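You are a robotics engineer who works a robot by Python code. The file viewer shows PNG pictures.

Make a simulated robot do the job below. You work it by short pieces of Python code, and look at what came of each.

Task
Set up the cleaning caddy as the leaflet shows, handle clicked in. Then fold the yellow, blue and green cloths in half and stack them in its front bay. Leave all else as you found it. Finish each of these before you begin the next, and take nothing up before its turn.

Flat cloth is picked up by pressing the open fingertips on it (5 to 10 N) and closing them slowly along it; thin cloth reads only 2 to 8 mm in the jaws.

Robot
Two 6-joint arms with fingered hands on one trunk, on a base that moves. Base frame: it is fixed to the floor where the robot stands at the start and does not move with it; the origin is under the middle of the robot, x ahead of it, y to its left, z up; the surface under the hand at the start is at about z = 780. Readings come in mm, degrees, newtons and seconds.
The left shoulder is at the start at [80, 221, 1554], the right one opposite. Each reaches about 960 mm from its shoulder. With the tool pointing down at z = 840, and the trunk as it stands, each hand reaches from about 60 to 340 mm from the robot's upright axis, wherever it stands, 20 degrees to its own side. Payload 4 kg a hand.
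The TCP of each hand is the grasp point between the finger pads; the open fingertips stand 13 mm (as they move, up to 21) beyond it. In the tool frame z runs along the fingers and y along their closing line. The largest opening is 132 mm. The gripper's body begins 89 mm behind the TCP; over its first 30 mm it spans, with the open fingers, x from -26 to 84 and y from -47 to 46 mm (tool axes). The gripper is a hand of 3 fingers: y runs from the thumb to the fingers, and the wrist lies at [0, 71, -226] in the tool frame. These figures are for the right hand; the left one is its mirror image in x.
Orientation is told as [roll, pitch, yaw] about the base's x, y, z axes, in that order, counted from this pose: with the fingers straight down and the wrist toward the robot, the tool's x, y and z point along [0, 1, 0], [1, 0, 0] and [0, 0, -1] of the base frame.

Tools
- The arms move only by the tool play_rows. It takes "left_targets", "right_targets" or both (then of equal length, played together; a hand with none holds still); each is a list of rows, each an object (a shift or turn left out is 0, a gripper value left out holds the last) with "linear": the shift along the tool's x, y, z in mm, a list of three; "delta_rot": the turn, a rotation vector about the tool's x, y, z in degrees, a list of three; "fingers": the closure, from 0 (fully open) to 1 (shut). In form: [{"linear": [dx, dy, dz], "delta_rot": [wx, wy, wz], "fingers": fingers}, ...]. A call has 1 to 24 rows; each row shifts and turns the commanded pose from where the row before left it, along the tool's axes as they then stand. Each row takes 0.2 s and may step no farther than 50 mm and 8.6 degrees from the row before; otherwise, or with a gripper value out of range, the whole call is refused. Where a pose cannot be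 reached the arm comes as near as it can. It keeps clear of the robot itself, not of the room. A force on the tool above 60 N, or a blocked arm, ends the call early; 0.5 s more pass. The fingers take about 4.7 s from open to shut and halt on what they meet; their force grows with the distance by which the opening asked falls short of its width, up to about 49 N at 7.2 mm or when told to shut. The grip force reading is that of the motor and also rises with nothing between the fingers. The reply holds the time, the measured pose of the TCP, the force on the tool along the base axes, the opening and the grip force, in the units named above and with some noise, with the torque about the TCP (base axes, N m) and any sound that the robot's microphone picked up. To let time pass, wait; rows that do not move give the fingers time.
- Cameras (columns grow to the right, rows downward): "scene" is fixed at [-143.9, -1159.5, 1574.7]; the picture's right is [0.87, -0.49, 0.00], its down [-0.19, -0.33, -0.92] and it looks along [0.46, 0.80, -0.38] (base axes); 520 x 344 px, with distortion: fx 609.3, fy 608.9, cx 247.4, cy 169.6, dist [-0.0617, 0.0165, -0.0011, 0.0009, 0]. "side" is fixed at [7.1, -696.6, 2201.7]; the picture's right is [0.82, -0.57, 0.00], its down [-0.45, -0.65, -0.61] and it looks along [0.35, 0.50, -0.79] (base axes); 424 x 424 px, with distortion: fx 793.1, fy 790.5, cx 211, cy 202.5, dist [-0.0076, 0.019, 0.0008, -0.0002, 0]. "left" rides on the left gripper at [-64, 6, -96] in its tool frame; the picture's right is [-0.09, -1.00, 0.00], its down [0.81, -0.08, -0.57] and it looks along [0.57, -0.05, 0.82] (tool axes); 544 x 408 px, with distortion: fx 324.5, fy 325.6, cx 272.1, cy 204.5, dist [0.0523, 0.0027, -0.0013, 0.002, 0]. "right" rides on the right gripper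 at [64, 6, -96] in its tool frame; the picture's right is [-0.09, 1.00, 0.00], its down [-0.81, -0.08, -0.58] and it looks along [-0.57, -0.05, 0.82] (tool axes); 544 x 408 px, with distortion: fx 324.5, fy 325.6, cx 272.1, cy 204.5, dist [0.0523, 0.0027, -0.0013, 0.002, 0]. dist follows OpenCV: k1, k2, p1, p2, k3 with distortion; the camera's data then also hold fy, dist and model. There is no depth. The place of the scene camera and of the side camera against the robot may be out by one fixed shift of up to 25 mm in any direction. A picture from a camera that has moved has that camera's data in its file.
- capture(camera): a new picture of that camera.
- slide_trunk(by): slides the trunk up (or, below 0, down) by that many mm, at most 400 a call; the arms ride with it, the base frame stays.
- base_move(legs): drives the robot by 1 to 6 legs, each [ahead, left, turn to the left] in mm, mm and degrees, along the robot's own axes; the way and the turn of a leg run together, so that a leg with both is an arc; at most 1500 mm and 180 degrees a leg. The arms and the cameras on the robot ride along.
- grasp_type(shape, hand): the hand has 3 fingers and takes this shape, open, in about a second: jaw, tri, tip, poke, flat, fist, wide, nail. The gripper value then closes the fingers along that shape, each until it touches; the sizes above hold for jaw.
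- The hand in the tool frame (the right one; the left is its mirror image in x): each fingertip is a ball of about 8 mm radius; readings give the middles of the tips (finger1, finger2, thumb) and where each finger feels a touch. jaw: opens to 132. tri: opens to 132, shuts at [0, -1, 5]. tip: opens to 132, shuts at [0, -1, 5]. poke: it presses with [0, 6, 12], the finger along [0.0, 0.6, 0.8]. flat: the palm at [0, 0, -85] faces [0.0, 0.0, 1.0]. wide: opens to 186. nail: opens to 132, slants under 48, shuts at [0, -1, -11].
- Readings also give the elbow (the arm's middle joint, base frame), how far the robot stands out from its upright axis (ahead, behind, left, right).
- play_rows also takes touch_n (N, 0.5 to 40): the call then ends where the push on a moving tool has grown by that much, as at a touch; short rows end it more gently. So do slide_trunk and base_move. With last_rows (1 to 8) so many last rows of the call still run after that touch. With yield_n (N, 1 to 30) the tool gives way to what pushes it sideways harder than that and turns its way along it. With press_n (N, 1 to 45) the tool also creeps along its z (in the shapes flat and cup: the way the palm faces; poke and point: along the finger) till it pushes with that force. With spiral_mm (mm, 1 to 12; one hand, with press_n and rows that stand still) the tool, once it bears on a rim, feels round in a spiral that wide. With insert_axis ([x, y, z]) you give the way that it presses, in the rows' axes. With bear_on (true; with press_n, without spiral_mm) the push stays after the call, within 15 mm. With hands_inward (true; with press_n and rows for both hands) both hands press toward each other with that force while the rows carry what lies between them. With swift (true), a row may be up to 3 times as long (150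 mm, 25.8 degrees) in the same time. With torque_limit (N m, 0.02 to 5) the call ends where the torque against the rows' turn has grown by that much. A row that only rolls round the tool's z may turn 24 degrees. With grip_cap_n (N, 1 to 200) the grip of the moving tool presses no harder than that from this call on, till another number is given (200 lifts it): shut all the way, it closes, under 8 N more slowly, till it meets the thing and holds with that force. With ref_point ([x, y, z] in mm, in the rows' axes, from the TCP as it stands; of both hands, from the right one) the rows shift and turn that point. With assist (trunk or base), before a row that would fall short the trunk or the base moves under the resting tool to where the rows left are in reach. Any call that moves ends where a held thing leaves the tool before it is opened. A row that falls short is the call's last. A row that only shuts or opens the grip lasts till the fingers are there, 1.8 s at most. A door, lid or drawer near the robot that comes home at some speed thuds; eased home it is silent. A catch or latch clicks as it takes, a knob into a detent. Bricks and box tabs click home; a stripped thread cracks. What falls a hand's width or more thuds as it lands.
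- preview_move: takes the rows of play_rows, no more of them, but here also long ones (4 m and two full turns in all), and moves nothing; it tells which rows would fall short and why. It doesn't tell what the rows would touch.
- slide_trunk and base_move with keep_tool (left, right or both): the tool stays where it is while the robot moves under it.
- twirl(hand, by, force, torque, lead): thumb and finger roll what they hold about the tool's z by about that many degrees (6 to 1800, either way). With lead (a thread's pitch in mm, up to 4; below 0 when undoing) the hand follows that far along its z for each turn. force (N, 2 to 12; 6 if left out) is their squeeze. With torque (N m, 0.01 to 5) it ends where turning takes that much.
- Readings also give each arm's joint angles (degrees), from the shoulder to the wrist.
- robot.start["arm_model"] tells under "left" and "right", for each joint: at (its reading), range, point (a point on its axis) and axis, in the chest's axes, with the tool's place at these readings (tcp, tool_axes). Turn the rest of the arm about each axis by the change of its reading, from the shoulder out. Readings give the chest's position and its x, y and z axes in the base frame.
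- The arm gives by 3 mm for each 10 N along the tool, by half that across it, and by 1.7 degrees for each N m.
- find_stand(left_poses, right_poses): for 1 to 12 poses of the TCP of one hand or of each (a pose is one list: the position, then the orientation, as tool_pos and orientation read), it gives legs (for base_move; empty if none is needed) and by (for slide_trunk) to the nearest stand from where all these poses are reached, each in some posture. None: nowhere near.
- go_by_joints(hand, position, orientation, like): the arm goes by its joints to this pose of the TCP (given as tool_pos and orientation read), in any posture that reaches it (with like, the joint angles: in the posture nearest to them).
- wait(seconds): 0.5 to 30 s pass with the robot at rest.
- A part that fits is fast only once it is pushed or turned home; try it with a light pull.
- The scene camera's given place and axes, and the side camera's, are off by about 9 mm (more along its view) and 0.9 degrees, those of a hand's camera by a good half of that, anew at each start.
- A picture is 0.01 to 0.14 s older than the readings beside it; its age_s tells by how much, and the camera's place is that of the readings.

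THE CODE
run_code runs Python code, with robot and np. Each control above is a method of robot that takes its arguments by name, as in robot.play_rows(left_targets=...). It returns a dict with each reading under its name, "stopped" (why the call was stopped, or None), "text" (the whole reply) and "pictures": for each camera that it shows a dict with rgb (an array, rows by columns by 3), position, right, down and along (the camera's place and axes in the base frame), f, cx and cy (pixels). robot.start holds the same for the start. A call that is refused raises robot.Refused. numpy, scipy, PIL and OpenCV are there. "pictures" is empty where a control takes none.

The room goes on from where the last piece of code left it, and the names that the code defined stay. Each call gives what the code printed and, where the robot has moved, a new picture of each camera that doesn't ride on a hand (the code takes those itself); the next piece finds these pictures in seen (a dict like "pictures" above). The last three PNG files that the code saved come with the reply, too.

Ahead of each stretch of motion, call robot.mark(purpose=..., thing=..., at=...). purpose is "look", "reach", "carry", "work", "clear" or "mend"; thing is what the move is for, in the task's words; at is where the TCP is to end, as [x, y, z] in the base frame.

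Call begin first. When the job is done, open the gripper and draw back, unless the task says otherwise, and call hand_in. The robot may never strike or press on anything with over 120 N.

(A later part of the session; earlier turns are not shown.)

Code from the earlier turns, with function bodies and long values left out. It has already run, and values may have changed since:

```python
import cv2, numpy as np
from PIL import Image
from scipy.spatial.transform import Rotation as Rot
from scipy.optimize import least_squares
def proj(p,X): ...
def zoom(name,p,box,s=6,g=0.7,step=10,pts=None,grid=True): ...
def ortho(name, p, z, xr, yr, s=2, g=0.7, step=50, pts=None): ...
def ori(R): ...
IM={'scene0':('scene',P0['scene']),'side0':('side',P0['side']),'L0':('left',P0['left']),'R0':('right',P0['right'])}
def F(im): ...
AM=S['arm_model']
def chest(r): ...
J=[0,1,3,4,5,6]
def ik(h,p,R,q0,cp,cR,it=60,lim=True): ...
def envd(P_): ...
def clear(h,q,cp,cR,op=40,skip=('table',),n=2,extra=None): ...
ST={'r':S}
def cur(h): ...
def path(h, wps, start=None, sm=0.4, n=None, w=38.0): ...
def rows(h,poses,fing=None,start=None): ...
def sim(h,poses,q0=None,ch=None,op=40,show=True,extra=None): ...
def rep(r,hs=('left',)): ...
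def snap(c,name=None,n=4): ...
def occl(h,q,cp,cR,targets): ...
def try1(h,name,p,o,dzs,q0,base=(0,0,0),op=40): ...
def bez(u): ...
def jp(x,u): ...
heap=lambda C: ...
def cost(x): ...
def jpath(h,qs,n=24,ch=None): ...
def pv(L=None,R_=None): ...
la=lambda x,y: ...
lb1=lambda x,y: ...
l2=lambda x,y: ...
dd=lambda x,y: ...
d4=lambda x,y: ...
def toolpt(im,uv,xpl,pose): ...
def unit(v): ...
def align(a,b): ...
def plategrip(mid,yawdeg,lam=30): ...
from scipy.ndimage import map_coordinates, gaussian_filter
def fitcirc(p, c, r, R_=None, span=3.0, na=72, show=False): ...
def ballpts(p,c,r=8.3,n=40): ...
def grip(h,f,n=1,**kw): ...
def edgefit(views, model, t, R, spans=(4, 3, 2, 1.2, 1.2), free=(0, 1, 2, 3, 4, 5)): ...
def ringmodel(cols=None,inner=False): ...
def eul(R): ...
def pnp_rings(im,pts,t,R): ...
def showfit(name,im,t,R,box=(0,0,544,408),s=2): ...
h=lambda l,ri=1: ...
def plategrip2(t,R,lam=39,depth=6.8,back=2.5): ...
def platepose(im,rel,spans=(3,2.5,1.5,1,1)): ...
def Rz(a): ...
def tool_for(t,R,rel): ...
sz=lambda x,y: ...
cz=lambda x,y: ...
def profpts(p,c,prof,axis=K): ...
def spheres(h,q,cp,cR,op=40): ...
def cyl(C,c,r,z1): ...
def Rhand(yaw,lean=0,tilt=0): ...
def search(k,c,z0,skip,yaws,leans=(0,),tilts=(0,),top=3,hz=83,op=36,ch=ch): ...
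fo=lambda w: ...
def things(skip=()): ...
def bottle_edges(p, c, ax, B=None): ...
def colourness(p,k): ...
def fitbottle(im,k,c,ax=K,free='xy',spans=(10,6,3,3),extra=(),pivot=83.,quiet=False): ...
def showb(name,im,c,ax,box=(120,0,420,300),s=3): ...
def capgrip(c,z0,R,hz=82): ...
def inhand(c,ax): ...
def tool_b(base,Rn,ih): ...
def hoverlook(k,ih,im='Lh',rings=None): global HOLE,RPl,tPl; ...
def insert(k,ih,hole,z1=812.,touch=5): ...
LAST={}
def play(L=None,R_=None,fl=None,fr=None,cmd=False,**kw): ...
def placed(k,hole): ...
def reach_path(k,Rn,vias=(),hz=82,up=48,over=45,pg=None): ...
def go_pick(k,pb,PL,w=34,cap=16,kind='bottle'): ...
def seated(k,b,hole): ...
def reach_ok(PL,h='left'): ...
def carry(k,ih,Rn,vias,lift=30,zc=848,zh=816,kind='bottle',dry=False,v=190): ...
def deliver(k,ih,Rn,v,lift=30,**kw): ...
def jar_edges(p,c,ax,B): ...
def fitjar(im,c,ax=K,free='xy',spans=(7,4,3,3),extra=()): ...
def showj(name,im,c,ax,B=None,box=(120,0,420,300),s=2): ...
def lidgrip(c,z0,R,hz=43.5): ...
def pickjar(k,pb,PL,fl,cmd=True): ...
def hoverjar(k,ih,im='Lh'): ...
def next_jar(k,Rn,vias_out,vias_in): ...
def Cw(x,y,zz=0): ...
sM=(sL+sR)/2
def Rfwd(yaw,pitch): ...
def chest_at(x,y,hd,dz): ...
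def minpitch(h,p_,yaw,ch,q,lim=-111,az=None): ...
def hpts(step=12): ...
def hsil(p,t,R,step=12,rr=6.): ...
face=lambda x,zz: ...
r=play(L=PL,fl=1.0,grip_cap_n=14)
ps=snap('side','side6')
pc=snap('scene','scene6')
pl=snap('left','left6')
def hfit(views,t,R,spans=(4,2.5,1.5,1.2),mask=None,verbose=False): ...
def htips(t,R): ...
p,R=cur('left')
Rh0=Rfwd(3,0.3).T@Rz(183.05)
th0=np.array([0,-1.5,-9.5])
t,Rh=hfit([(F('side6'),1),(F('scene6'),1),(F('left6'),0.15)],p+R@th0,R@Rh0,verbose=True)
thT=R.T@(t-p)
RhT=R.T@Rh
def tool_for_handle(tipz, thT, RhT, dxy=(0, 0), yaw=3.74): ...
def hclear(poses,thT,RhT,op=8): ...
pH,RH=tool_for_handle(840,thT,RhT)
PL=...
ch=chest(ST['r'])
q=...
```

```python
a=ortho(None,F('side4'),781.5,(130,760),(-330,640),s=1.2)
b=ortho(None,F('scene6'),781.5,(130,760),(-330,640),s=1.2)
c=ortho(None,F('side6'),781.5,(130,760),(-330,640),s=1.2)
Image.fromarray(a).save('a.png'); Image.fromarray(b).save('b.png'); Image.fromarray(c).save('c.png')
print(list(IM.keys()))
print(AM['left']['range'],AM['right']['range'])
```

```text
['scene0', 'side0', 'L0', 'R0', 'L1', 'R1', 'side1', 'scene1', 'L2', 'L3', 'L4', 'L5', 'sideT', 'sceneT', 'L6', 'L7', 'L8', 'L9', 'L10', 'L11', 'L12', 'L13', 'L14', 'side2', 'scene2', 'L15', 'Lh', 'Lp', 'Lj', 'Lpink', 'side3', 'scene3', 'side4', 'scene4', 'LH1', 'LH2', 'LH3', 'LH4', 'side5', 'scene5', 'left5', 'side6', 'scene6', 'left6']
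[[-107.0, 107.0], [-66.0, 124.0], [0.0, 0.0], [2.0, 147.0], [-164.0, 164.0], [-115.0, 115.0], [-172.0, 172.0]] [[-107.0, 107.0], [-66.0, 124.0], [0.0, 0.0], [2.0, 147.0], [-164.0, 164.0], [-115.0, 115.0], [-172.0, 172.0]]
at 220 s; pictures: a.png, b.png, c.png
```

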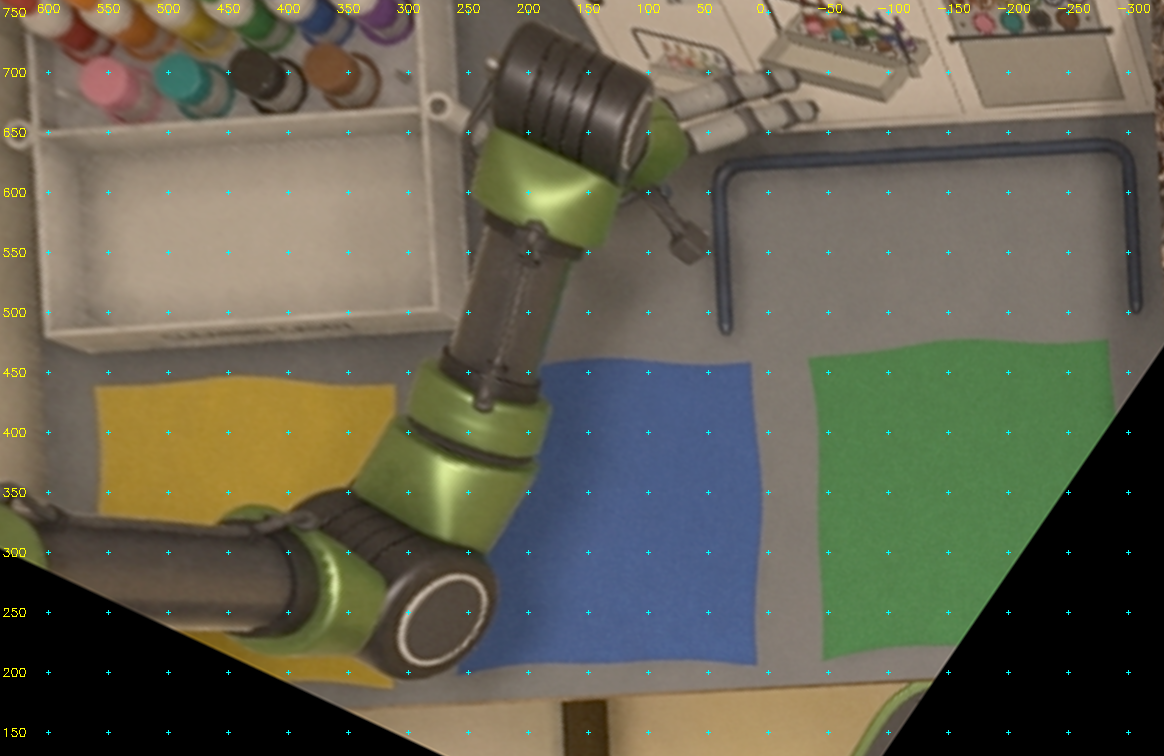

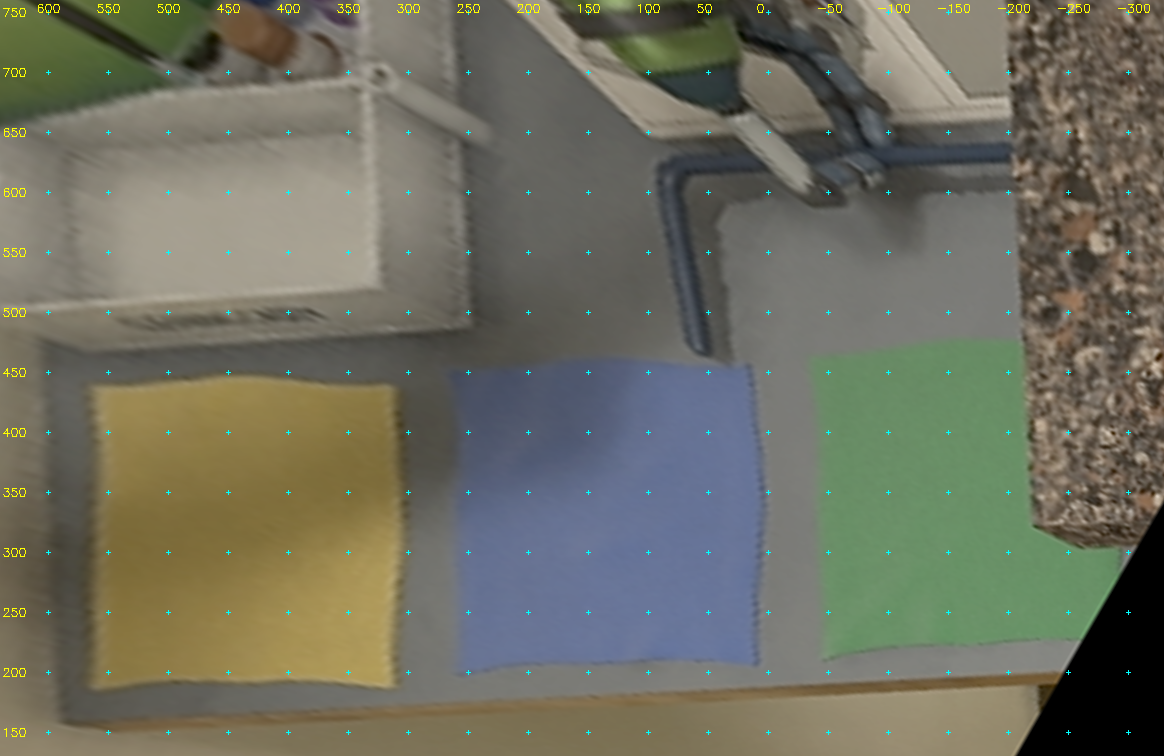

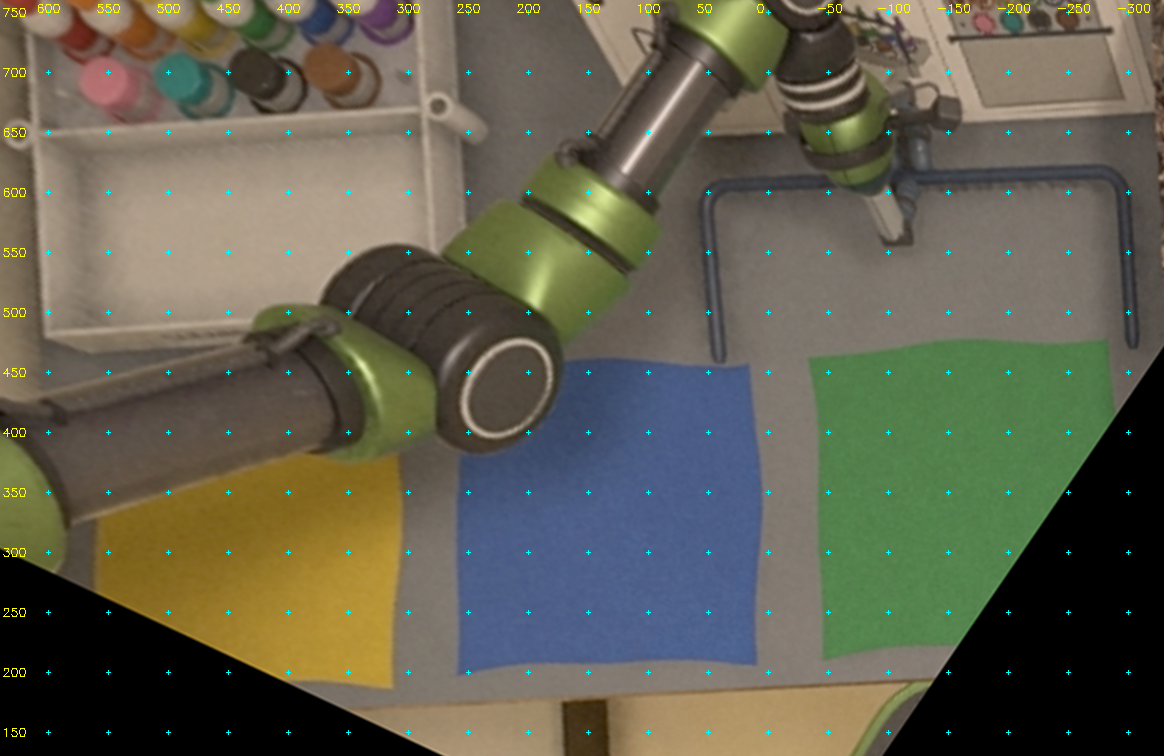

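```python
CL={'yellow':(np.array([316.,435.]),0.0),'blue':(np.array([333.,133.]),1.0),'green':(np.array([346.,-165.]),3.0)}
def pair(c,yaw,z,pitch,hs=97):
    d=Rz(yaw)@[0,hs,0]; c=np.array([c[0],c[1],z]); R=Rfwd(yaw,pitch); return (c+d,R),(c-d,R)
def armgap(qL,qR,ch,op=40):
    A=spheres('left',qL,*ch,op); B=spheres('right',qR,*ch,op)
    Ca=np.array([a[1] for a in A]); Cb=np.array([a[1] for a in B]); ra=np.array([a[2] for a in A]); rb=np.array([a[2] for a in B])
    D=np.linalg.norm(Ca[:,None]-Cb[None],axis=2)-ra[:,None]-rb[None]; i,j=np.unravel_index(D.argmin(),D.shape); return round(D.min()),A[i][0],B[j][0]
def solve(h,p,R,ch):
    cp,cR=ch; sh=cp+cR@[80,221 if h=='left' else -221,0]; d=cR.T@(p-sh); az=np.degrees(np.arctan2(d[1],d[0]))
    best=None
    for sg in(1,-1):
        q0=np.array([sg*az,0,0,70,0,-100,0.]); q,e=ik(h,p,R,q0,cp,cR,lim=False)
        if e<1 and abs(q[4])<90 and q[3]>0 and abs(q[0])<120: return q,e
        if best is None or e<best[1]: best=(q,e)
    return best
def show(base,dz,items):
    ch=chest_at(*base,dz)
    for nm,(a,b) in items:
        qL,eL=solve('left',*a,ch); qR,eR=solve('right',*b,ch)
        print(base,dz,nm,'L',qL[J].round(0),'E%.0f'%eL if eL>1 else '','R',qR[J].round(0),'E%.0f'%eR if eR>1 else '',armgap(qL,qR,ch),clear('left',qL,*ch,n=1),clear('right',qR,*ch,n=1))
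items=[(k,pair(c,yw,788,1)) for k,(c,yw) in CL.items()]
bay=[('bay0',pair((600,413),3.75,905,55)),('bay1',pair((515,408),3.75,830,25))]
for base in[(0,200,0),(-60,150,0)]:
    for dz in(-130,-60,0,40): show(base,dz,items+bay); print()
```

```text
(0, 200, 0) -130 yellow L [  20.   -9.  100.  -16. -127.  -26.]  R [ -50.   14.   73.   31. -111.   55.]  (16, 'cam', 'cam') [(4, 'lwall', 'wrist')] [(85, 'table', 'palm')]
(0, 200, 0) -130 blue L [ -31.   -2.   93.   23. -123.   39.]  R [ -10.   -8.   99.    8. -129.   12.]  (16, 'cam', 'cam') [(85, 'table', 'palm')] [(85, 'table', 'palm')]
(0, 200, 0) -130 green L [-56.  41.  29.  33. -92.  54.]  R [  35.    5.   85.  -27. -120.  -45.]  (16, 'cam', 'cam') [(85, 'table', 'palm')] [(40, 'counter', 'palm')]
(0, 200, 0) -130 bay0 L [ 12.  -0. 104.   2. -89.  -8.]  R [-41.  19.  79.  -9. -86.  37.]  (16, 'cam', 'cam') [(37, 'lwall', 'wrist')] [(148, 'table', 'palm')]
(0, 200, 0) -130 bay1 L [  12.    3.   95.   -2. -113.   -9.]  R [ -39.   23.   68.    9. -103.   36.]  (16, 'cam', 'cam') [(36, 'lwall', 'wrist')] [(115, 'table', 'palm')]

(0, 200, 0) -60 yellow L [  20.   -7.   86.  -14. -115.  -22.]  R [-50.  18.  55.  29. -99.  48.]  (16, 'cam', 'cam') [(3, 'lwall', 'wrist')] [(84, 'table', 'palm')]
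(0, 200, 0) -60 blue L [ -31.    0.   78.   21. -112.   34.]  R [ -10.   -6.   85.    7. -117.   10.]  (16, 'cam', 'cam') [(85, 'table', 'palm')] [(84, 'table', 'palm')]
(0, 200, 0) -60 green L [-56.  52.  -3.  33. -74.  42.] E34 R [  35.    7.   70.  -24. -108.  -39.]  (49, 'cam', 'cam') [(95, 'lwall', 'upper')] [(40, 'counter', 'palm')]
(0, 200, 0) -60 bay0 L [ 12.  -1.  93.   2. -77.  -9.]  R [-41.  20.  66.  -9. -74.  39.]  (16, 'cam', 'cam') [(37, 'lwall', 'wrist')] [(148, 'table', 'palm')]
(0, 200, 0) -60 bay1 L [  12.    4.   82.   -2. -101.   -8.]  R [-39.  26.  51.   9. -90.  34.]  (16, 'cam', 'cam') [(36, 'lwall', 'wrist')] [(115, 'table', 'palm')]

(0, 200, 0) 0 yellow L [  20.   -3.   71.  -13. -105.  -20.]  R [-50.  28.  27.  29. -83.  39.]  (16, 'cam', 'cam') [(3, 'lwall', 'wrist')] [(84, 'table', 'palm')]
(0, 200, 0) 0 blue L [ -31.    5.   62.   20. -101.   30.]  R [ -10.   -2.   70.    6. -107.    9.]  (16, 'cam', 'cam') [(84, 'table', 'palm')] [(84, 'table', 'palm')]
(0, 200, 0) 0 green L [-56.  33.  30.  30. -84.  50.] E69 R [ 35.  13.  52. -23. -96. -34.]  (61, 'wrist', 'fore') [(95, 'lwall', 'upper')] [(40, 'counter', 'palm')]
(0, 200, 0) 0 bay0 L [ 12.   1.  81.   2. -67.  -9.]  R [-41.  24.  49. -10. -62.  41.]  (16, 'cam', 'cam') [(37, 'lwall', 'wrist')] [(148, 'table', 'palm')]
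(0, 200, 0) 0 bay1 L [ 12.   7.  69.  -2. -90.  -8.]  R [-39.  37.  21.   9. -71.  31.]  (16, 'cam', 'cam') [(36, 'lwall', 'wrist')] [(115, 'table', 'palm')]

(0, 200, 0) 40 yellow L [ 20.   1.  59. -13. -97. -18.]  R [-50.  36.   7.  29. -72.  33.] E30 (33, 'cam', 'cam') [(3, 'lwall', 'wrist')] [(103, 'table', 'palm')]
(0, 200, 0) 40 blue L [-31.  10.  48.  19. -92.  26.]  R [-10.   2.  58.   6. -98.   8.]  (16, 'cam', 'cam') [(85, 'table', 'palm')] [(84, 'table', 'palm')]
(0, 200, 0) 40 green L [-56.  30.  30.  29. -81.  49.] E96 R [ 35.  20.  32. -23. -85. -29.]  (75, 'wrist', 'fore') [(95, 'lwall', 'upper')] [(40, 'counter', 'palm')]
(0, 200, 0) 40 bay0 L [ 12.   3.  71.   3. -59. -10.]  R [-41.  30.  32. -12. -50.  44.]  (16, 'cam', 'cam') [(37, 'lwall', 'wrist')] [(148, 'table', 'palm')]
(0, 200, 0) 40 bay1 L [ 12.  10.  57.  -2. -82.  -8.]  R [-39.  29.  32.   9. -71.  31.] E23 (37, 'cam', 'cam') [(36, 'lwall', 'wrist')] [(134, 'table', 'palm')]

(-60, 150, 0) -130 yellow L [  24.    2.   88.  -18. -125.  -30.]  R [ -49.   30.   50.   29. -105.   50.]  (16, 'cam', 'cam') [(5, 'lwall', 'wrist')] [(84, 'table', 'palm')]
(-60, 150, 0) -130 blue L [ -20.    3.   87.   16. -126.   27.]  R [ -16.    2.   88.   12. -128.   19.]  (16, 'cam', 'cam') [(85, 'table', 'palm')] [(84, 'table', 'palm')]
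(-60, 150, 0) -130 green L [-48.  40.  31.  30. -97.  48.]  R [  25.    9.   80.  -21. -123.  -34.]  (16, 'cam', 'cam') [(84, 'table', 'palm')] [(40, 'counter', 'palm')]
(-60, 150, 0) -130 bay0 L [ 17.  10.  91.   3. -87. -13.]  R [-41.  34.  56.  -9. -78.  38.]  (16, 'cam', 'cam') [(38, 'lwall', 'wrist')] [(148, 'table', 'palm')]
(-60, 150, 0) -130 bay1 L [  16.   15.   81.   -3. -110.  -13.]  R [-39.  41.  38.   9. -91.  35.]  (16, 'cam', 'cam') [(37, 'lwall', 'wrist')] [(115, 'table', 'palm')]

(-60, 150, 0) -60 yellow L [  24.    5.   73.  -16. -113.  -26.]  R [-49.  51.  -5.  29. -75.  34.] E6 (25, 'cam', 'cam') [(4, 'lwall', 'wrist')] [(92, 'table', 'palm')]
(-60, 150, 0) -60 blue L [ -20.    6.   72.   14. -114.   23.]  R [ -16.    5.   73.   10. -116.   16.]  (16, 'cam', 'cam') [(84, 'table', 'palm')] [(84, 'table', 'palm')]
(-60, 150, 0) -60 green L [-48.  53.  -5.  29. -76.  37.] E32 R [  25.   12.   64.  -18. -110.  -29.]  (46, 'cam', 'cam') [(107, 'table', 'palm')] [(40, 'counter', 'palm')]
(-60, 150, 0) -60 bay0 L [ 17.  11.  79.   4. -75. -14.]  R [-41.  39.  35. -10. -62.  41.]  (16, 'cam', 'cam') [(38, 'lwall', 'wrist')] [(148, 'table', 'palm')]
(-60, 150, 0) -60 bay1 L [ 16.  16.  67.  -3. -98. -13.]  R [-39.  43.  25.   8. -80.  33.] E21 (31, 'cam', 'cam') [(37, 'lwall', 'wrist')] [(129, 'table', 'palm')]

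(-60, 150, 0) 0 yellow L [  24.   10.   56.  -15. -102.  -22.]  R [-49.  31.  30.  27. -88.  41.] E44 (57, 'cam', 'cam') [(3, 'lwall', 'wrist')] [(119, 'table', 'palm')]
(-60, 150, 0) 0 blue L [ -20.   11.   54.   13. -102.   20.]  R [ -16.   10.   56.   10. -103.   14.]  (16, 'cam', 'cam') [(84, 'table', 'palm')] [(84, 'table', 'palm')]
(-60, 150, 0) 0 green L [-48.  32.  30.  27. -87.  44.] E67 R [ 25.  18.  43. -17. -97. -25.]  (79, 'cam', 'cam') [(133, 'table', 'palm')] [(40, 'counter', 'palm')]
(-60, 150, 0) 0 bay0 L [ 17.  13.  66.   4. -64. -14.]  R [-41.  40.  25. -10. -53.  42.] E22 (30, 'cam', 'cam') [(38, 'lwall', 'wrist')] [(163, 'table', 'palm')]
(-60, 150, 0) 0 bay1 L [ 16.  20.  50.  -3. -85. -12.]  R [-39.  43.  16.   8. -71.  32.] E62 (56, 'cam', 'cam') [(36, 'lwall', 'wrist')] [(149, 'table', 'palm')]

(-60, 150, 0) 40 yellow L [ 24.  16.  39. -15. -91. -20.]  R [-49.  29.  30.  26. -85.  40.] E71 (81, 'cam', 'cam') [(3, 'lwall', 'wrist')] [(139, 'table', 'palm')]
(-60, 150, 0) 40 blue L [-20.  17.  37.  13. -91.  17.]  R [-16.  16.  39.   9. -93.  12.]  (16, 'cam', 'cam') [(85, 'table', 'palm')] [(85, 'table', 'palm')]
(-60, 150, 0) 40 green L [-48.  30.  30.  26. -85.  43.] E94 R [ 25.  24.  28. -17. -87. -22.] E5 (92, 'wrist', 'fore') [(142, 'lwall', 'upper')] [(46, 'counter', 'palm')]
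(-60, 150, 0) 40 bay0 L [ 17.  16.  54.   4. -56. -15.]  R [-41.  47.   4. -11. -40.  44.] E49 (48, 'cam', 'cam') [(38, 'lwall', 'wrist')] [(179, 'table', 'palm')]
(-60, 150, 0) 40 bay1 L [ 16.  27.  31.  -3. -73. -11.]  R [-39.  34.  30.   8. -75.  32.] E79 (85, 'cam', 'cam') [(36, 'lwall', 'wrist')] [(170, 'table', 'palm')]
at 220 s; pictures: none, as the robot has not moved
```

```python
CL={'yellow':(np.array([316.,428.]),0.0),'blue':(np.array([333.,133.]),1.0),'green':(np.array([346.,-165.]),3.0)}
items=[(k,pair(c,yw,788,1.5,94)) for k,(c,yw) in CL.items()]
bay=[('bay0',pair((600,408),3.75,905,55,94)),('bay1',pair((515,403),3.75,830,25,94))]
res=[]
import time; t0=time.time()
for bx in(-20,20,50):
  for by in(100,130,160):
    for hd in(-8,0,8):
      for dz in(-70,-50,-30):
        ch=chest_at(bx,by,hd,dz); m=[]
        for nm,(a,b) in items+bay[1:]:
            for h,P_ in(('left',a),('right',b)):
                q,e=solve(h,*P_,ch); m.append(min(q[5]+115,(q[3]-5)/3) if e<1 else -e)
            if min(m)<-15: break
        res.append((round(min(m),1),bx,by,hd,dz))
res.sort(reverse=True); print(res[:10],time.time()-t0)
show(res[0][1:4],res[0][4],items+bay)
```

```text
[(np.float64(6.3), 50, 130, 0, -30), (np.float64(4.9), 50, 100, 8, -30), (np.float64(4.8), 50, 160, -8, -30), (np.float64(3.0), 50, 130, 0, -50), (np.float64(2.7), 50, 130, 8, -50), (np.float64(2.5), 50, 130, -8, -50), (np.float64(2.2), 20, 130, 0, -50), (np.float64(2.0), 50, 100, 0, -50), (np.float64(1.8), 50, 160, 0, -50), (np.float64(1.5), 50, 100, 8, -50)] 5.92158055305481
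(50, 130, 0) -30 yellow L [  35.   -8.   82.  -22. -106.  -35.]  R [-60.  28.  33.  33. -84.  50.]  (10, 'cam', 'cam') [(16, 'lwall', 'wrist')] [(84, 'table', 'palm')]
(50, 130, 0) -30 blue L [ -25.  -10.   83.   17. -109.   26.]  R [ -26.   -9.   82.   16. -109.   26.]  (10, 'cam', 'cam') [(84, 'table', 'palm')] [(84, 'table', 'palm')]
(50, 130, 0) -30 green L [-57.  31.  29.  33. -83.  49.]  R [  30.   -4.   78.  -21. -106.  -33.]  (10, 'cam', 'cam') [(84, 'table', 'palm')] [(43, 'counter', 'palm')]
(50, 130, 0) -30 bay0 L [ 24.  -4.  91.   5. -73. -21.]  R [-50.  24.  54. -12. -68.  50.]  (10, 'cam', 'cam') [(47, 'lwall', 'wrist')] [(148, 'table', 'palm')]
(50, 130, 0) -30 bay1 L [ 23.   1.  81.  -5. -96. -19.]  R [-48.  33.  35.  11. -79.  41.]  (10, 'cam', 'cam') [(45, 'lwall', 'wrist')] [(115, 'table', 'palm')]
at 220 s; pictures: none, as the robot has not moved
```

```python
def to_now(P_,base,dz):
    cp,cR=chest_at(*base,dz); cp1,cR1=chest(ST['r']); T=cR1@cR.T
    return (cp1+T@(P_[0]-cp),T@P_[1])
def prev_rel(seq,base,dz,hands=('left','right')):
    a={}
    for i,h in enumerate(('left','right')):
        if h in hands: a[h+'_targets']=rows(h,[to_now(s[i],base,dz) for s in seq])
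    print([l for l in robot.preview_move(**a)['text'].split('\n') if 'fingertips at' not in l])
for base,dz in[((50,130,0),-30),((20,130,0),-50),((0,200,0),-40)]:
    print(base,dz)
    for nm,P_ in items+bay[1:]:
        print(nm,end=' '); prev_rel([P_],base,dz,('left',))
LP=[list(a[0])+list(ori(a[1])) for nm,(a,b) in items+bay]; RP=[list(b[0])+list(ori(b[1])) for nm,(a,b) in items+bay]
r=robot.find_stand(left_poses=[[float(x) for x in v] for v in LP],right_poses=[[float(x) for x in v] for v in RP]); print(r['text'])
p=F('scene0'); pts=[[x,0,z] for x in(50,100,150) for z in (600,700,780,900,1000,1100)]
zoom('a.png',p,(0,0,260,344),s=3,grid=False,pts=proj(p,np.array(pts,float)))
p=F('side0'); zoom('b.png',p,(0,100,300,424),s=3,grid=False,pts=proj(p,np.array(pts,float)))
```

```text
(50, 130, 0) -30
yellow ['left hand would fall short: row 1 (row 1: joint 5 at its end (1 is at the shoulder); short by 358.0 mm and 30.0 degrees; another posture of the arm reaches the last pose; with assist the robot looks for a place from which the rows are in reach)']
blue ['left hand would fall short: row 1 (row 1: joint 5 at its end (1 is at the shoulder); short by 280.0 mm and 27.0 degrees; another posture of the arm reaches the last pose; with assist the robot looks for a place from which the rows are in reach)']
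green ['every row is in reach']
bay1 ['every row is in reach']
(20, 130, 0) -50
yellow ['left hand would fall short: row 1 (row 1: joint 5 at its end (1 is at the shoulder); short by 331.0 mm and 30.0 degrees; another posture of the arm reaches the last pose; with assist the robot looks for a place from which the rows are in reach)']
blue ['left hand would fall short: row 1 (row 1: joint 5 at its end (1 is at the shoulder); short by 252.0 mm and 27.0 degrees; another posture of the arm reaches the last pose; with assist the robot looks for a place from which the rows are in reach)']
green ['every row is in reach']
bay1 ['every row is in reach']
(0, 200, 0) -40
yellow ['left hand would fall short: row 1 (row 1: joint 5 at its end (1 is at the shoulder); short by 283.0 mm and 30.0 degrees; another posture of the arm reaches the last pose; with assist the robot looks for a place from which the rows are in reach)']
blue ['every row is in reach']
green ['left hand would fall short: row 1 (row 1: the arm is stretched; short by 98.0 mm and 6.0 degrees; the last pose is in reach with the trunk moved by -200.0 mm; with assist the robot looks for a place from which the rows are in reach)']
bay1 ['every row is in reach']
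legs: [[75.0, 225.0, 0.0], [0.0, 0.0, 15.0]]
by: 100.0
at 220 s; pictures: scene, side, a.png, b.png
```

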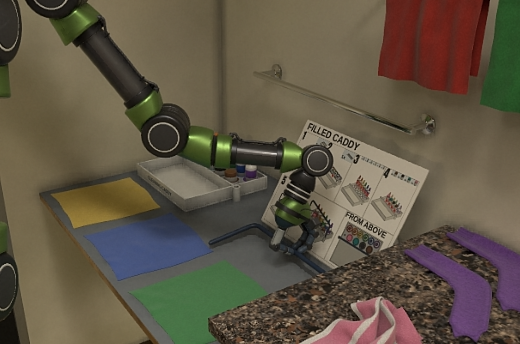

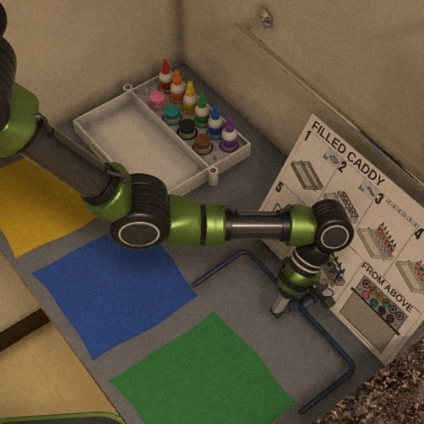

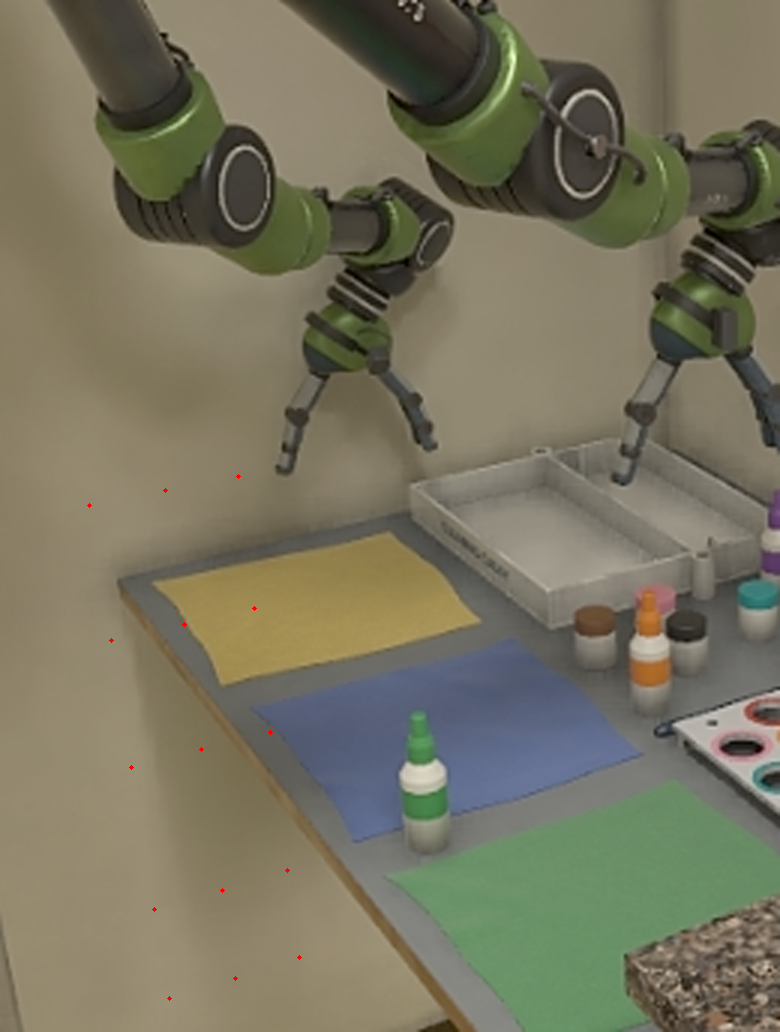

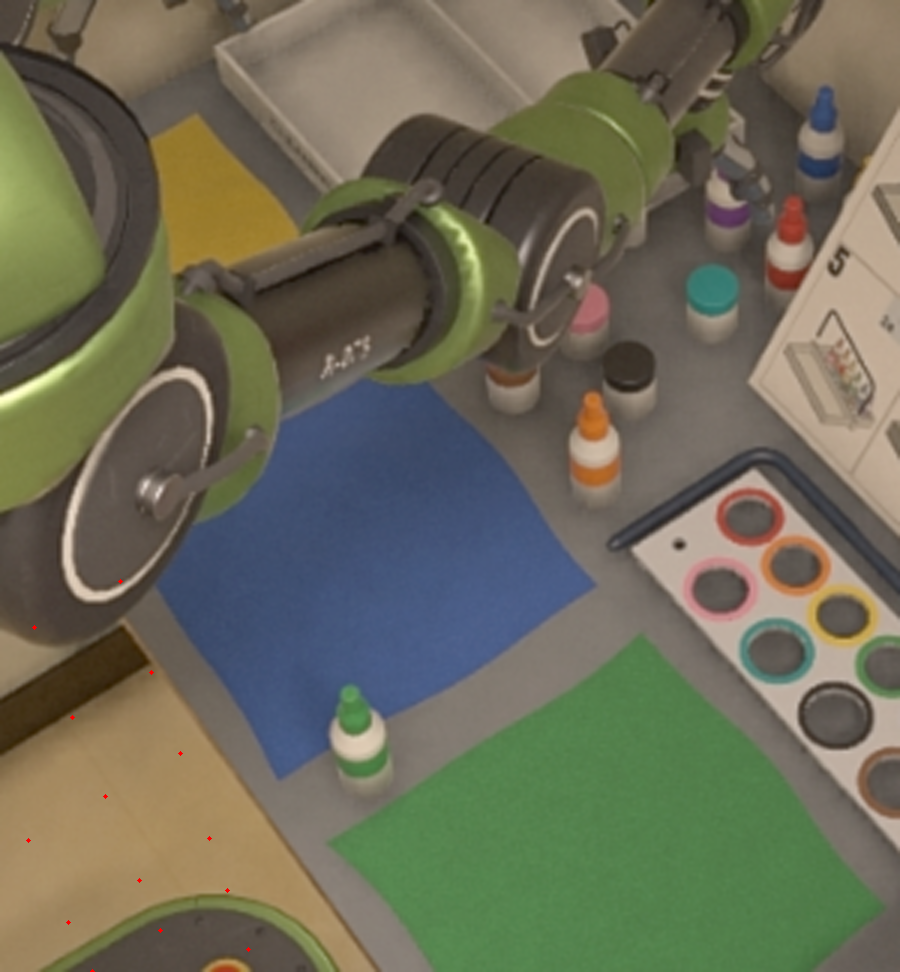

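```python
BS=(45,130,0); DZ=-35
M_=np.diag([1,-1,1.])
def mirror(P_,base):
    p,R=P_; return (np.array([p[0],2*base[1]-p[1],p[2]]),M_@R@np.diag([-1,1,1.]))
via=(np.array([560,250,930.]),Rfwd(0,45))
for nm,(a,b) in items+bay:
    for tag,P_ in(('L',a),('R',mirror(b,BS))):
        seq=[via,(P_[0]+[0,0,100],Rfwd(0,40)),P_]
        t=robot.preview_move(left_targets=rows('left',[to_now(s,BS,DZ) for s in seq]))['text'].split('\n')[0]
        print(nm,tag,t[:230])
# carry
p,R=cur('left'); st=(p+[0,0,95],R); cp,cR=chest(ST['r']); ch1=(cp+[0,0,95],cR)
PL=path('left',[((590,-118,945),Rfwd(-2,40),160),((585,-90,990),Rfwd(-8,80),160)],start=st,sm=0.5)
q=sim('left',PL,ch=ch1,op=12,extra=things()); print(hclear(PL,thT,RhT))
pe,Re=PL[-1]; b0=np.array([2.8,1.7,0]); sw=[]
for u in np.linspace(0,1,11):
    T=Rz(30.6*u); b=b0+u*np.array([42,128,0]); sw.append((b+T@(pe-b0),T@Re))
print(sw[-1][0],hclear(sw,thT,RhT))
ch2=chest_at(*BS,DZ)
P2=path('left',[((pH[0]-8,pH[1]-15,pH[2]+8),RH,150),(pH,RH,60)],start=sw[-1],sm=0.5)
sim('left',P2,q0=q,ch=ch2,op=12,extra=things()); print(hclear(P2,thT,RhT))
qr=np.array(ST['r']['right_joint angles']); print(clear('right',qr,*ch2,132,n=3,extra={'heap':heap}))
```

```text
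yellow L left hand would fall short: row 2, 3 (row 2: the arm would meet the robot's body; short by 162.0 mm and 2.0 degrees; another posture of the arm reaches the last pose; with assist the robot looks for a place from which the rows are
yellow R every row is in reach
blue L every row is in reach
blue R every row is in reach
green L every row is in reach
green R left hand would fall short: row 2, 3 (row 2: the arm would meet the robot's body; short by 138.0 mm and 2.0 degrees; another posture of the arm reaches the last pose; with assist the robot looks for a place from which the rows are
bay0 L every row is in reach
bay0 R every row is in reach
bay1 L every row is in reach
bay1 R every row is in reach
left 13 rows; ik err 0.2 end [-16. -14. 102. -28. -58.  47.] min [ -16.  -14.   58.  -28. -113.   36.] max [ -0.  27. 103.  19. -58.  47.] 
    [(79, 'leaflet', 'fing', 0), (87, 'bar', 'wrist', 0), (120, 'towel', 'fore', 0), (154, 'counter', 'cam', 0)]
[(27, 'counter', 0), (60, 'table', 9), (88, 'leaflet', 12), (166, 'caddy', 12), (215, 'bar', 12)]
[592.6 347.1 990. ] [(25, 'caddy', 4), (47, 'leaflet', 8), (62, 'table', 0), (75, 'counter', 0), (105, 'lwall', 10)]
left 7 rows; ik err 0.2 end [ 11. -10.  91.  12. -30. -14.] min [-15. -15.  91. -28. -56. -14.] max [ 11. -10. 102.  12. -30.  45.] 
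    [(86, 'yellow', 'fing', 6), (88, 'green', 'fing', 6), (97, 'teal', 'fing', 6), (98, 'caddy', 'fing', 6)]
[(15, 'caddy', 6), (21, 'lwall', 6), (53, 'table', 6), (58, 'pink', 4), (60, 'brown', 6)]
[(55, 'heap', 'fing'), (82, 'counter', 'fing'), (315, 'table', 'elbow')]
at 220 s; pictures: scene, side
```

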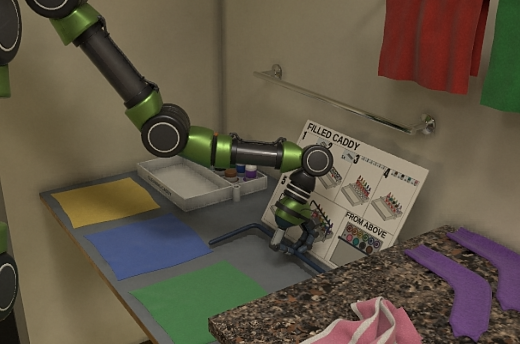

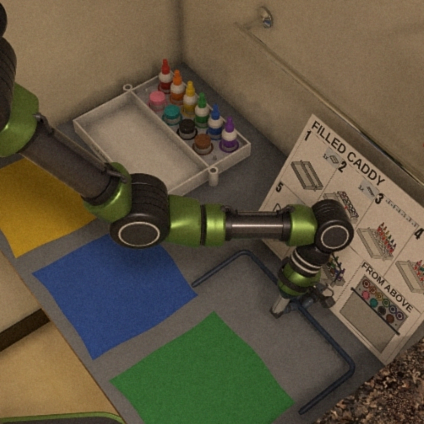

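```python
def bayp(xb,z,pitch,hs=94,dy=0):
    # xb: along the caddy's own x, measured from the handle's plane
    c=np.array([sM[0],sM[1],0])+Rz(3.75)@[xb,dy,0]; return pair(c,3.75,z,pitch,hs)
def cloth_seq(k):
    c,yw=CL[k]
    return [pair(c+[60,0],yw,900,22,94),pair(c,yw,830,6,94),pair(c,yw,788,1.5,94),pair(c+[5,0],yw,850,9,94),pair(c+[35,0],yw,920,20,94),pair(c+[100,0],yw,955,28,94),
            pair((500,(c[1]+408)/2),3,960,38,94),bayp(-40,950,52),bayp(-36,905,52),bayp(-80,850,35),bayp(-125,825,20)]
for BS,DZ in[((45,130,0),-35),((30,130,0),-40)]:
  ch2=chest_at(*BS,DZ); print(BS,DZ)
  for k in CL:
    sq=cloth_seq(k)
    for i,h in enumerate(('left','right')):
        Q=np.array([solve(h,*s[i],ch2)[0][J] for s in sq]); E=max(solve(h,*s[i],ch2)[1] for s in sq)
        seq=[via]+[s[0] if i==0 else mirror(s[1],BS) for s in sq]
        t=robot.preview_move(left_targets=rows('left',[to_now(s,BS,DZ) for s in seq]))['text'].split('\n')[0]
        print(k,h,'E%.0f'%E,Q.min(0).round(0),Q.max(0).round(0),t[:140])
```

```text
(45, 130, 0) -35
yellow left E0 [  22.  -16.   77.  -21. -113.  -42.] [ 39.   5. 116.   4. -78. -18.] every row is in reach
yellow right E2 [ -63.   15.   18.   -9. -105.   37.] [-46.  42.  81.  32. -70.  66.] every row is in reach
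blue left E0 [ -28.  -19.   77.   -6. -114.  -20.] [ 24.   5. 117.  16. -78.  32.] every row is in reach
blue right E2 [ -49.  -18.   18.   -9. -115.   25.] [-26.  42. 116.  16. -70.  48.] left hand would fall short: row 12 (row 12: the arm is stretched; short by 3.0 mm and 1.0 degrees; the last pose is in reach with the trunk 
green left E0 [ -60.  -10.   31.   -6. -104.  -20.] [ 24.  30. 112.  33. -78.  66.] every row is in reach
green right E2 [ -49.  -12.   18.  -21. -114.  -41.] [ 34.  42. 112.  14. -70.  48.] every row is in reach
(30, 130, 0) -40
yellow left E0 [  21.  -15.   75.  -21. -114.  -41.] [ 37.   7. 115.   4. -78. -18.] every row is in reach
yellow right E15 [ -62.   16.   14.   -9. -105.   36.] [-45.  45.  80.  32. -70.  65.] left hand would fall short: row 12 (row 12: the arm is stretched; short by 14.0 mm and 4.0 degrees; the last pose is in reach with the trunk
blue left E0 [ -27.  -17.   75.   -6. -116.  -20.] [ 23.   7. 116.  16. -78.  31.] every row is in reach
blue right E15 [ -48.  -16.   14.   -9. -116.   25.] [-25.  45. 115.  16. -70.  46.] left hand would fall short: row 12 (row 12: the arm is stretched; short by 14.0 mm and 4.0 degrees; the last pose is in reach with the trunk
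green left E0 [ -59.   -7.   28.   -6. -105.  -20.] [ 23.  32. 111.  32. -78.  65.] every row is in reach
green right E15 [ -48.  -11.   14.  -20. -115.  -39.] [ 32.  45. 111.  13. -70.  46.] left hand would fall short: row 12 (row 12: the arm is stretched; short by 13.0 mm and 4.0 degrees; the last pose is in reach with the trunk
at 220 s; pictures: scene, side
```

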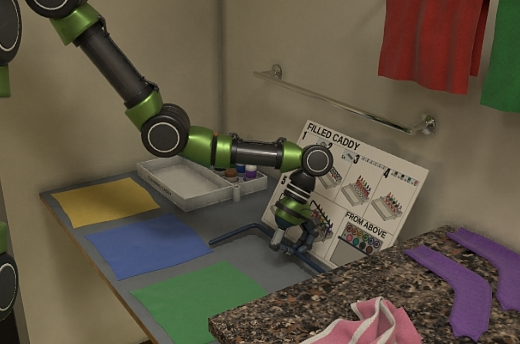

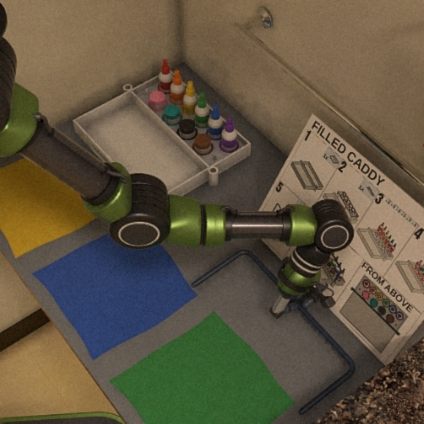

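```python
BS,DZ=(60,142,0),-35
ch2=chest_at(*BS,DZ); okall=True
for k in CL:
    sq=cloth_seq(k)
    for i,h in enumerate(('left','right')):
        Q=np.array([solve(h,*s[i],ch2)[0][J] for s in sq]); E=max(solve(h,*s[i],ch2)[1] for s in sq)
        seq=[via]+[s[0] if i==0 else mirror(s[1],BS) for s in sq]
        t=robot.preview_move(left_targets=rows('left',[to_now(s,BS,DZ) for s in seq]))['text'].split('\n')[0]
        print(k,h,'E%.0f'%E,Q.min(0).round(0),Q.max(0).round(0),t[:140]); okall&='every' in t
print(clear('right',qr,*ch2,132,n=3,extra={'heap':heap}))
p,R=cur('left'); st=(p+[0,0,95],R); cp,cR=chest(ST['r']); ch1=(cp+[0,0,95],cR)
PL=path('left',[((588,-118,945),Rfwd(-2,40),160),((580,-85,992),Rfwd(-8,80),160)],start=st,sm=0.5)
print(robot.preview_move(left_targets=rows('left',[(a-[0,0,95],b) for a,b in PL]))['text'][:200])
pe,Re=PL[-1]; sw=[]
for u in np.linspace(0,1,11):
    T=Rz(30.6*u); b=b0+u*np.array([57,140,0]); sw.append((b+T@(pe-b0),T@Re))
print(sw[-1][0],hclear(sw,thT,RhT))
if okall:
    rep(robot.slide_trunk(by=95))
    PL=path('left',[((588,-118,945),Rfwd(-2,40),160),((580,-85,992),Rfwd(-8,80),160)],sm=0.5)
    if reach_ok(PL): r=play(L=PL,fl=1.0)
```

```text
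yellow left E0 [  21.  -19.   80.  -21. -113.  -42.] [ 39.   2. 118.   4. -78. -18.] every row is in reach
yellow right E0 [ -64.   12.   34.   -9. -106.   39.] [-47.  34.  85.  33. -73.  68.] every row is in reach
blue left E0 [ -32.  -20.   80.   -6. -113.  -20.] [ 23.   2. 118.  18. -78.  36.] every row is in reach
blue right E0 [ -50.  -21.   34.   -9. -114.   25.] [-25.  34. 119.  16. -73.  48.] every row is in reach
green left E0 [ -63.  -11.   29.   -6. -104.  -20.] [ 23.  31. 113.  33. -78.  68.] every row is in reach
green right E0 [ -50.  -13.   34.  -22. -113.  -44.] [ 37.  34. 115.  14. -73.  48.] every row is in reach
[(40, 'heap', 'fing'), (74, 'counter', 'fing'), (313, 'table', 'elbow')]
every row is in reach
left fingertips at the last pose, as now bent (base frame): [[570.0, -96.0, 909.0], [572.0, -72.0, 909.0], [565.0, -84.0, 886.0]]
[600.8 360.9 992. ] [(27, 'caddy', 4), (43, 'leaflet', 8), (64, 'table', 0), (81, 'counter', 0), (91, 'lwall', 10)]
t=221.5 stopped: None {}
  left [600.0, -131.1, 899.0] [-0.2, -4.9, 2.8] F [-0.2, 0.4, -1.4] T [-0.07, -0.05, -0.02] w 7.6 g 13.6 q [0.0, 27.8, 0.0, 56.2, 20.2, -113.0, 36.3]
  extra {'left_touch': [[-10.8, 4.2, -10.0], [12.2, 5.0, -10.0], [-0.5, -7.0, -10.2]]}
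preview: every row is in reach
t=224.7 stopped: None {}
  left [579.9, -85.2, 993.2] [1.0, -80.1, -8.9] F [0.7, -0.5, -3.3] T [-0.14, -0.31, -0.1] w 7.6 g 14.2 q [-16.6, -15.2, 0.0, 104.1, -28.4, -59.2, 47.3]
  extra {'left_touch': [[-11.3, 4.2, -9.8], [12.6, 5.1, -10.3], [0.4, -6.6, -10.3]], "left joints allow a turn about the tool's z of": [210.0, -70.0]}
at 225 s; pictures: scene, side
```

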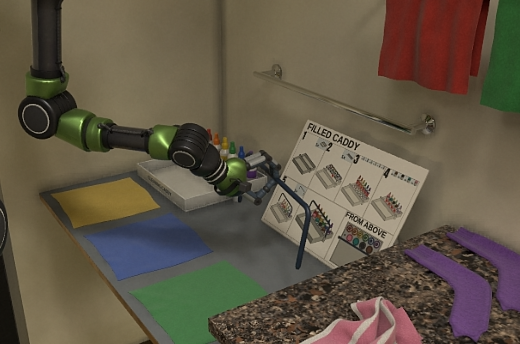

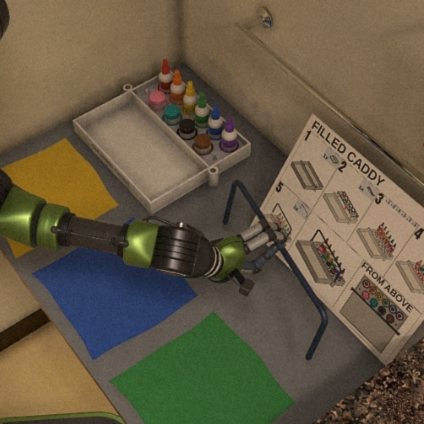

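```python
ps=snap('side','side7',6); pc=snap('scene','scene7',6); pl=snap('left','left7')
p,R=cur('left')
t,Rh=hfit([(ps,1),(pc,1),(pl,0.15)],p+R@thT,R@RhT,verbose=True)
print(t.round(1),htips(t,Rh).round(1)); print('in tool',(R.T@(t-p)).round(1),np.degrees(Rot.from_matrix(R.T@Rh@Rh0.T).as_rotvec()).round(2))
zoom('a.png',ps,(200,160,360,380),s=5,grid=False,pts=proj(ps,hsil(ps,t,Rh)[0]))
zoom('b.png',pc,(200,110,440,290),s=5,grid=False,pts=proj(pc,hsil(pc,t,Rh)[0]))
zoom('c.png',pl,(0,0,544,408),s=2,grid=False)
th7=R.T@(t-p); Rh7=R.T@Rh
```

```text
n [115, 76, 28] med 0.15
[572.6 -85.5 993. ] [[ 573.3   88.5  856.5]
 [ 525.7 -248.1  850.6]]
in tool [-1.3 -1.4 -7.1] [-0.6  0.   0.9]
at 225 s; pictures: a.png, b.png, c.png
```

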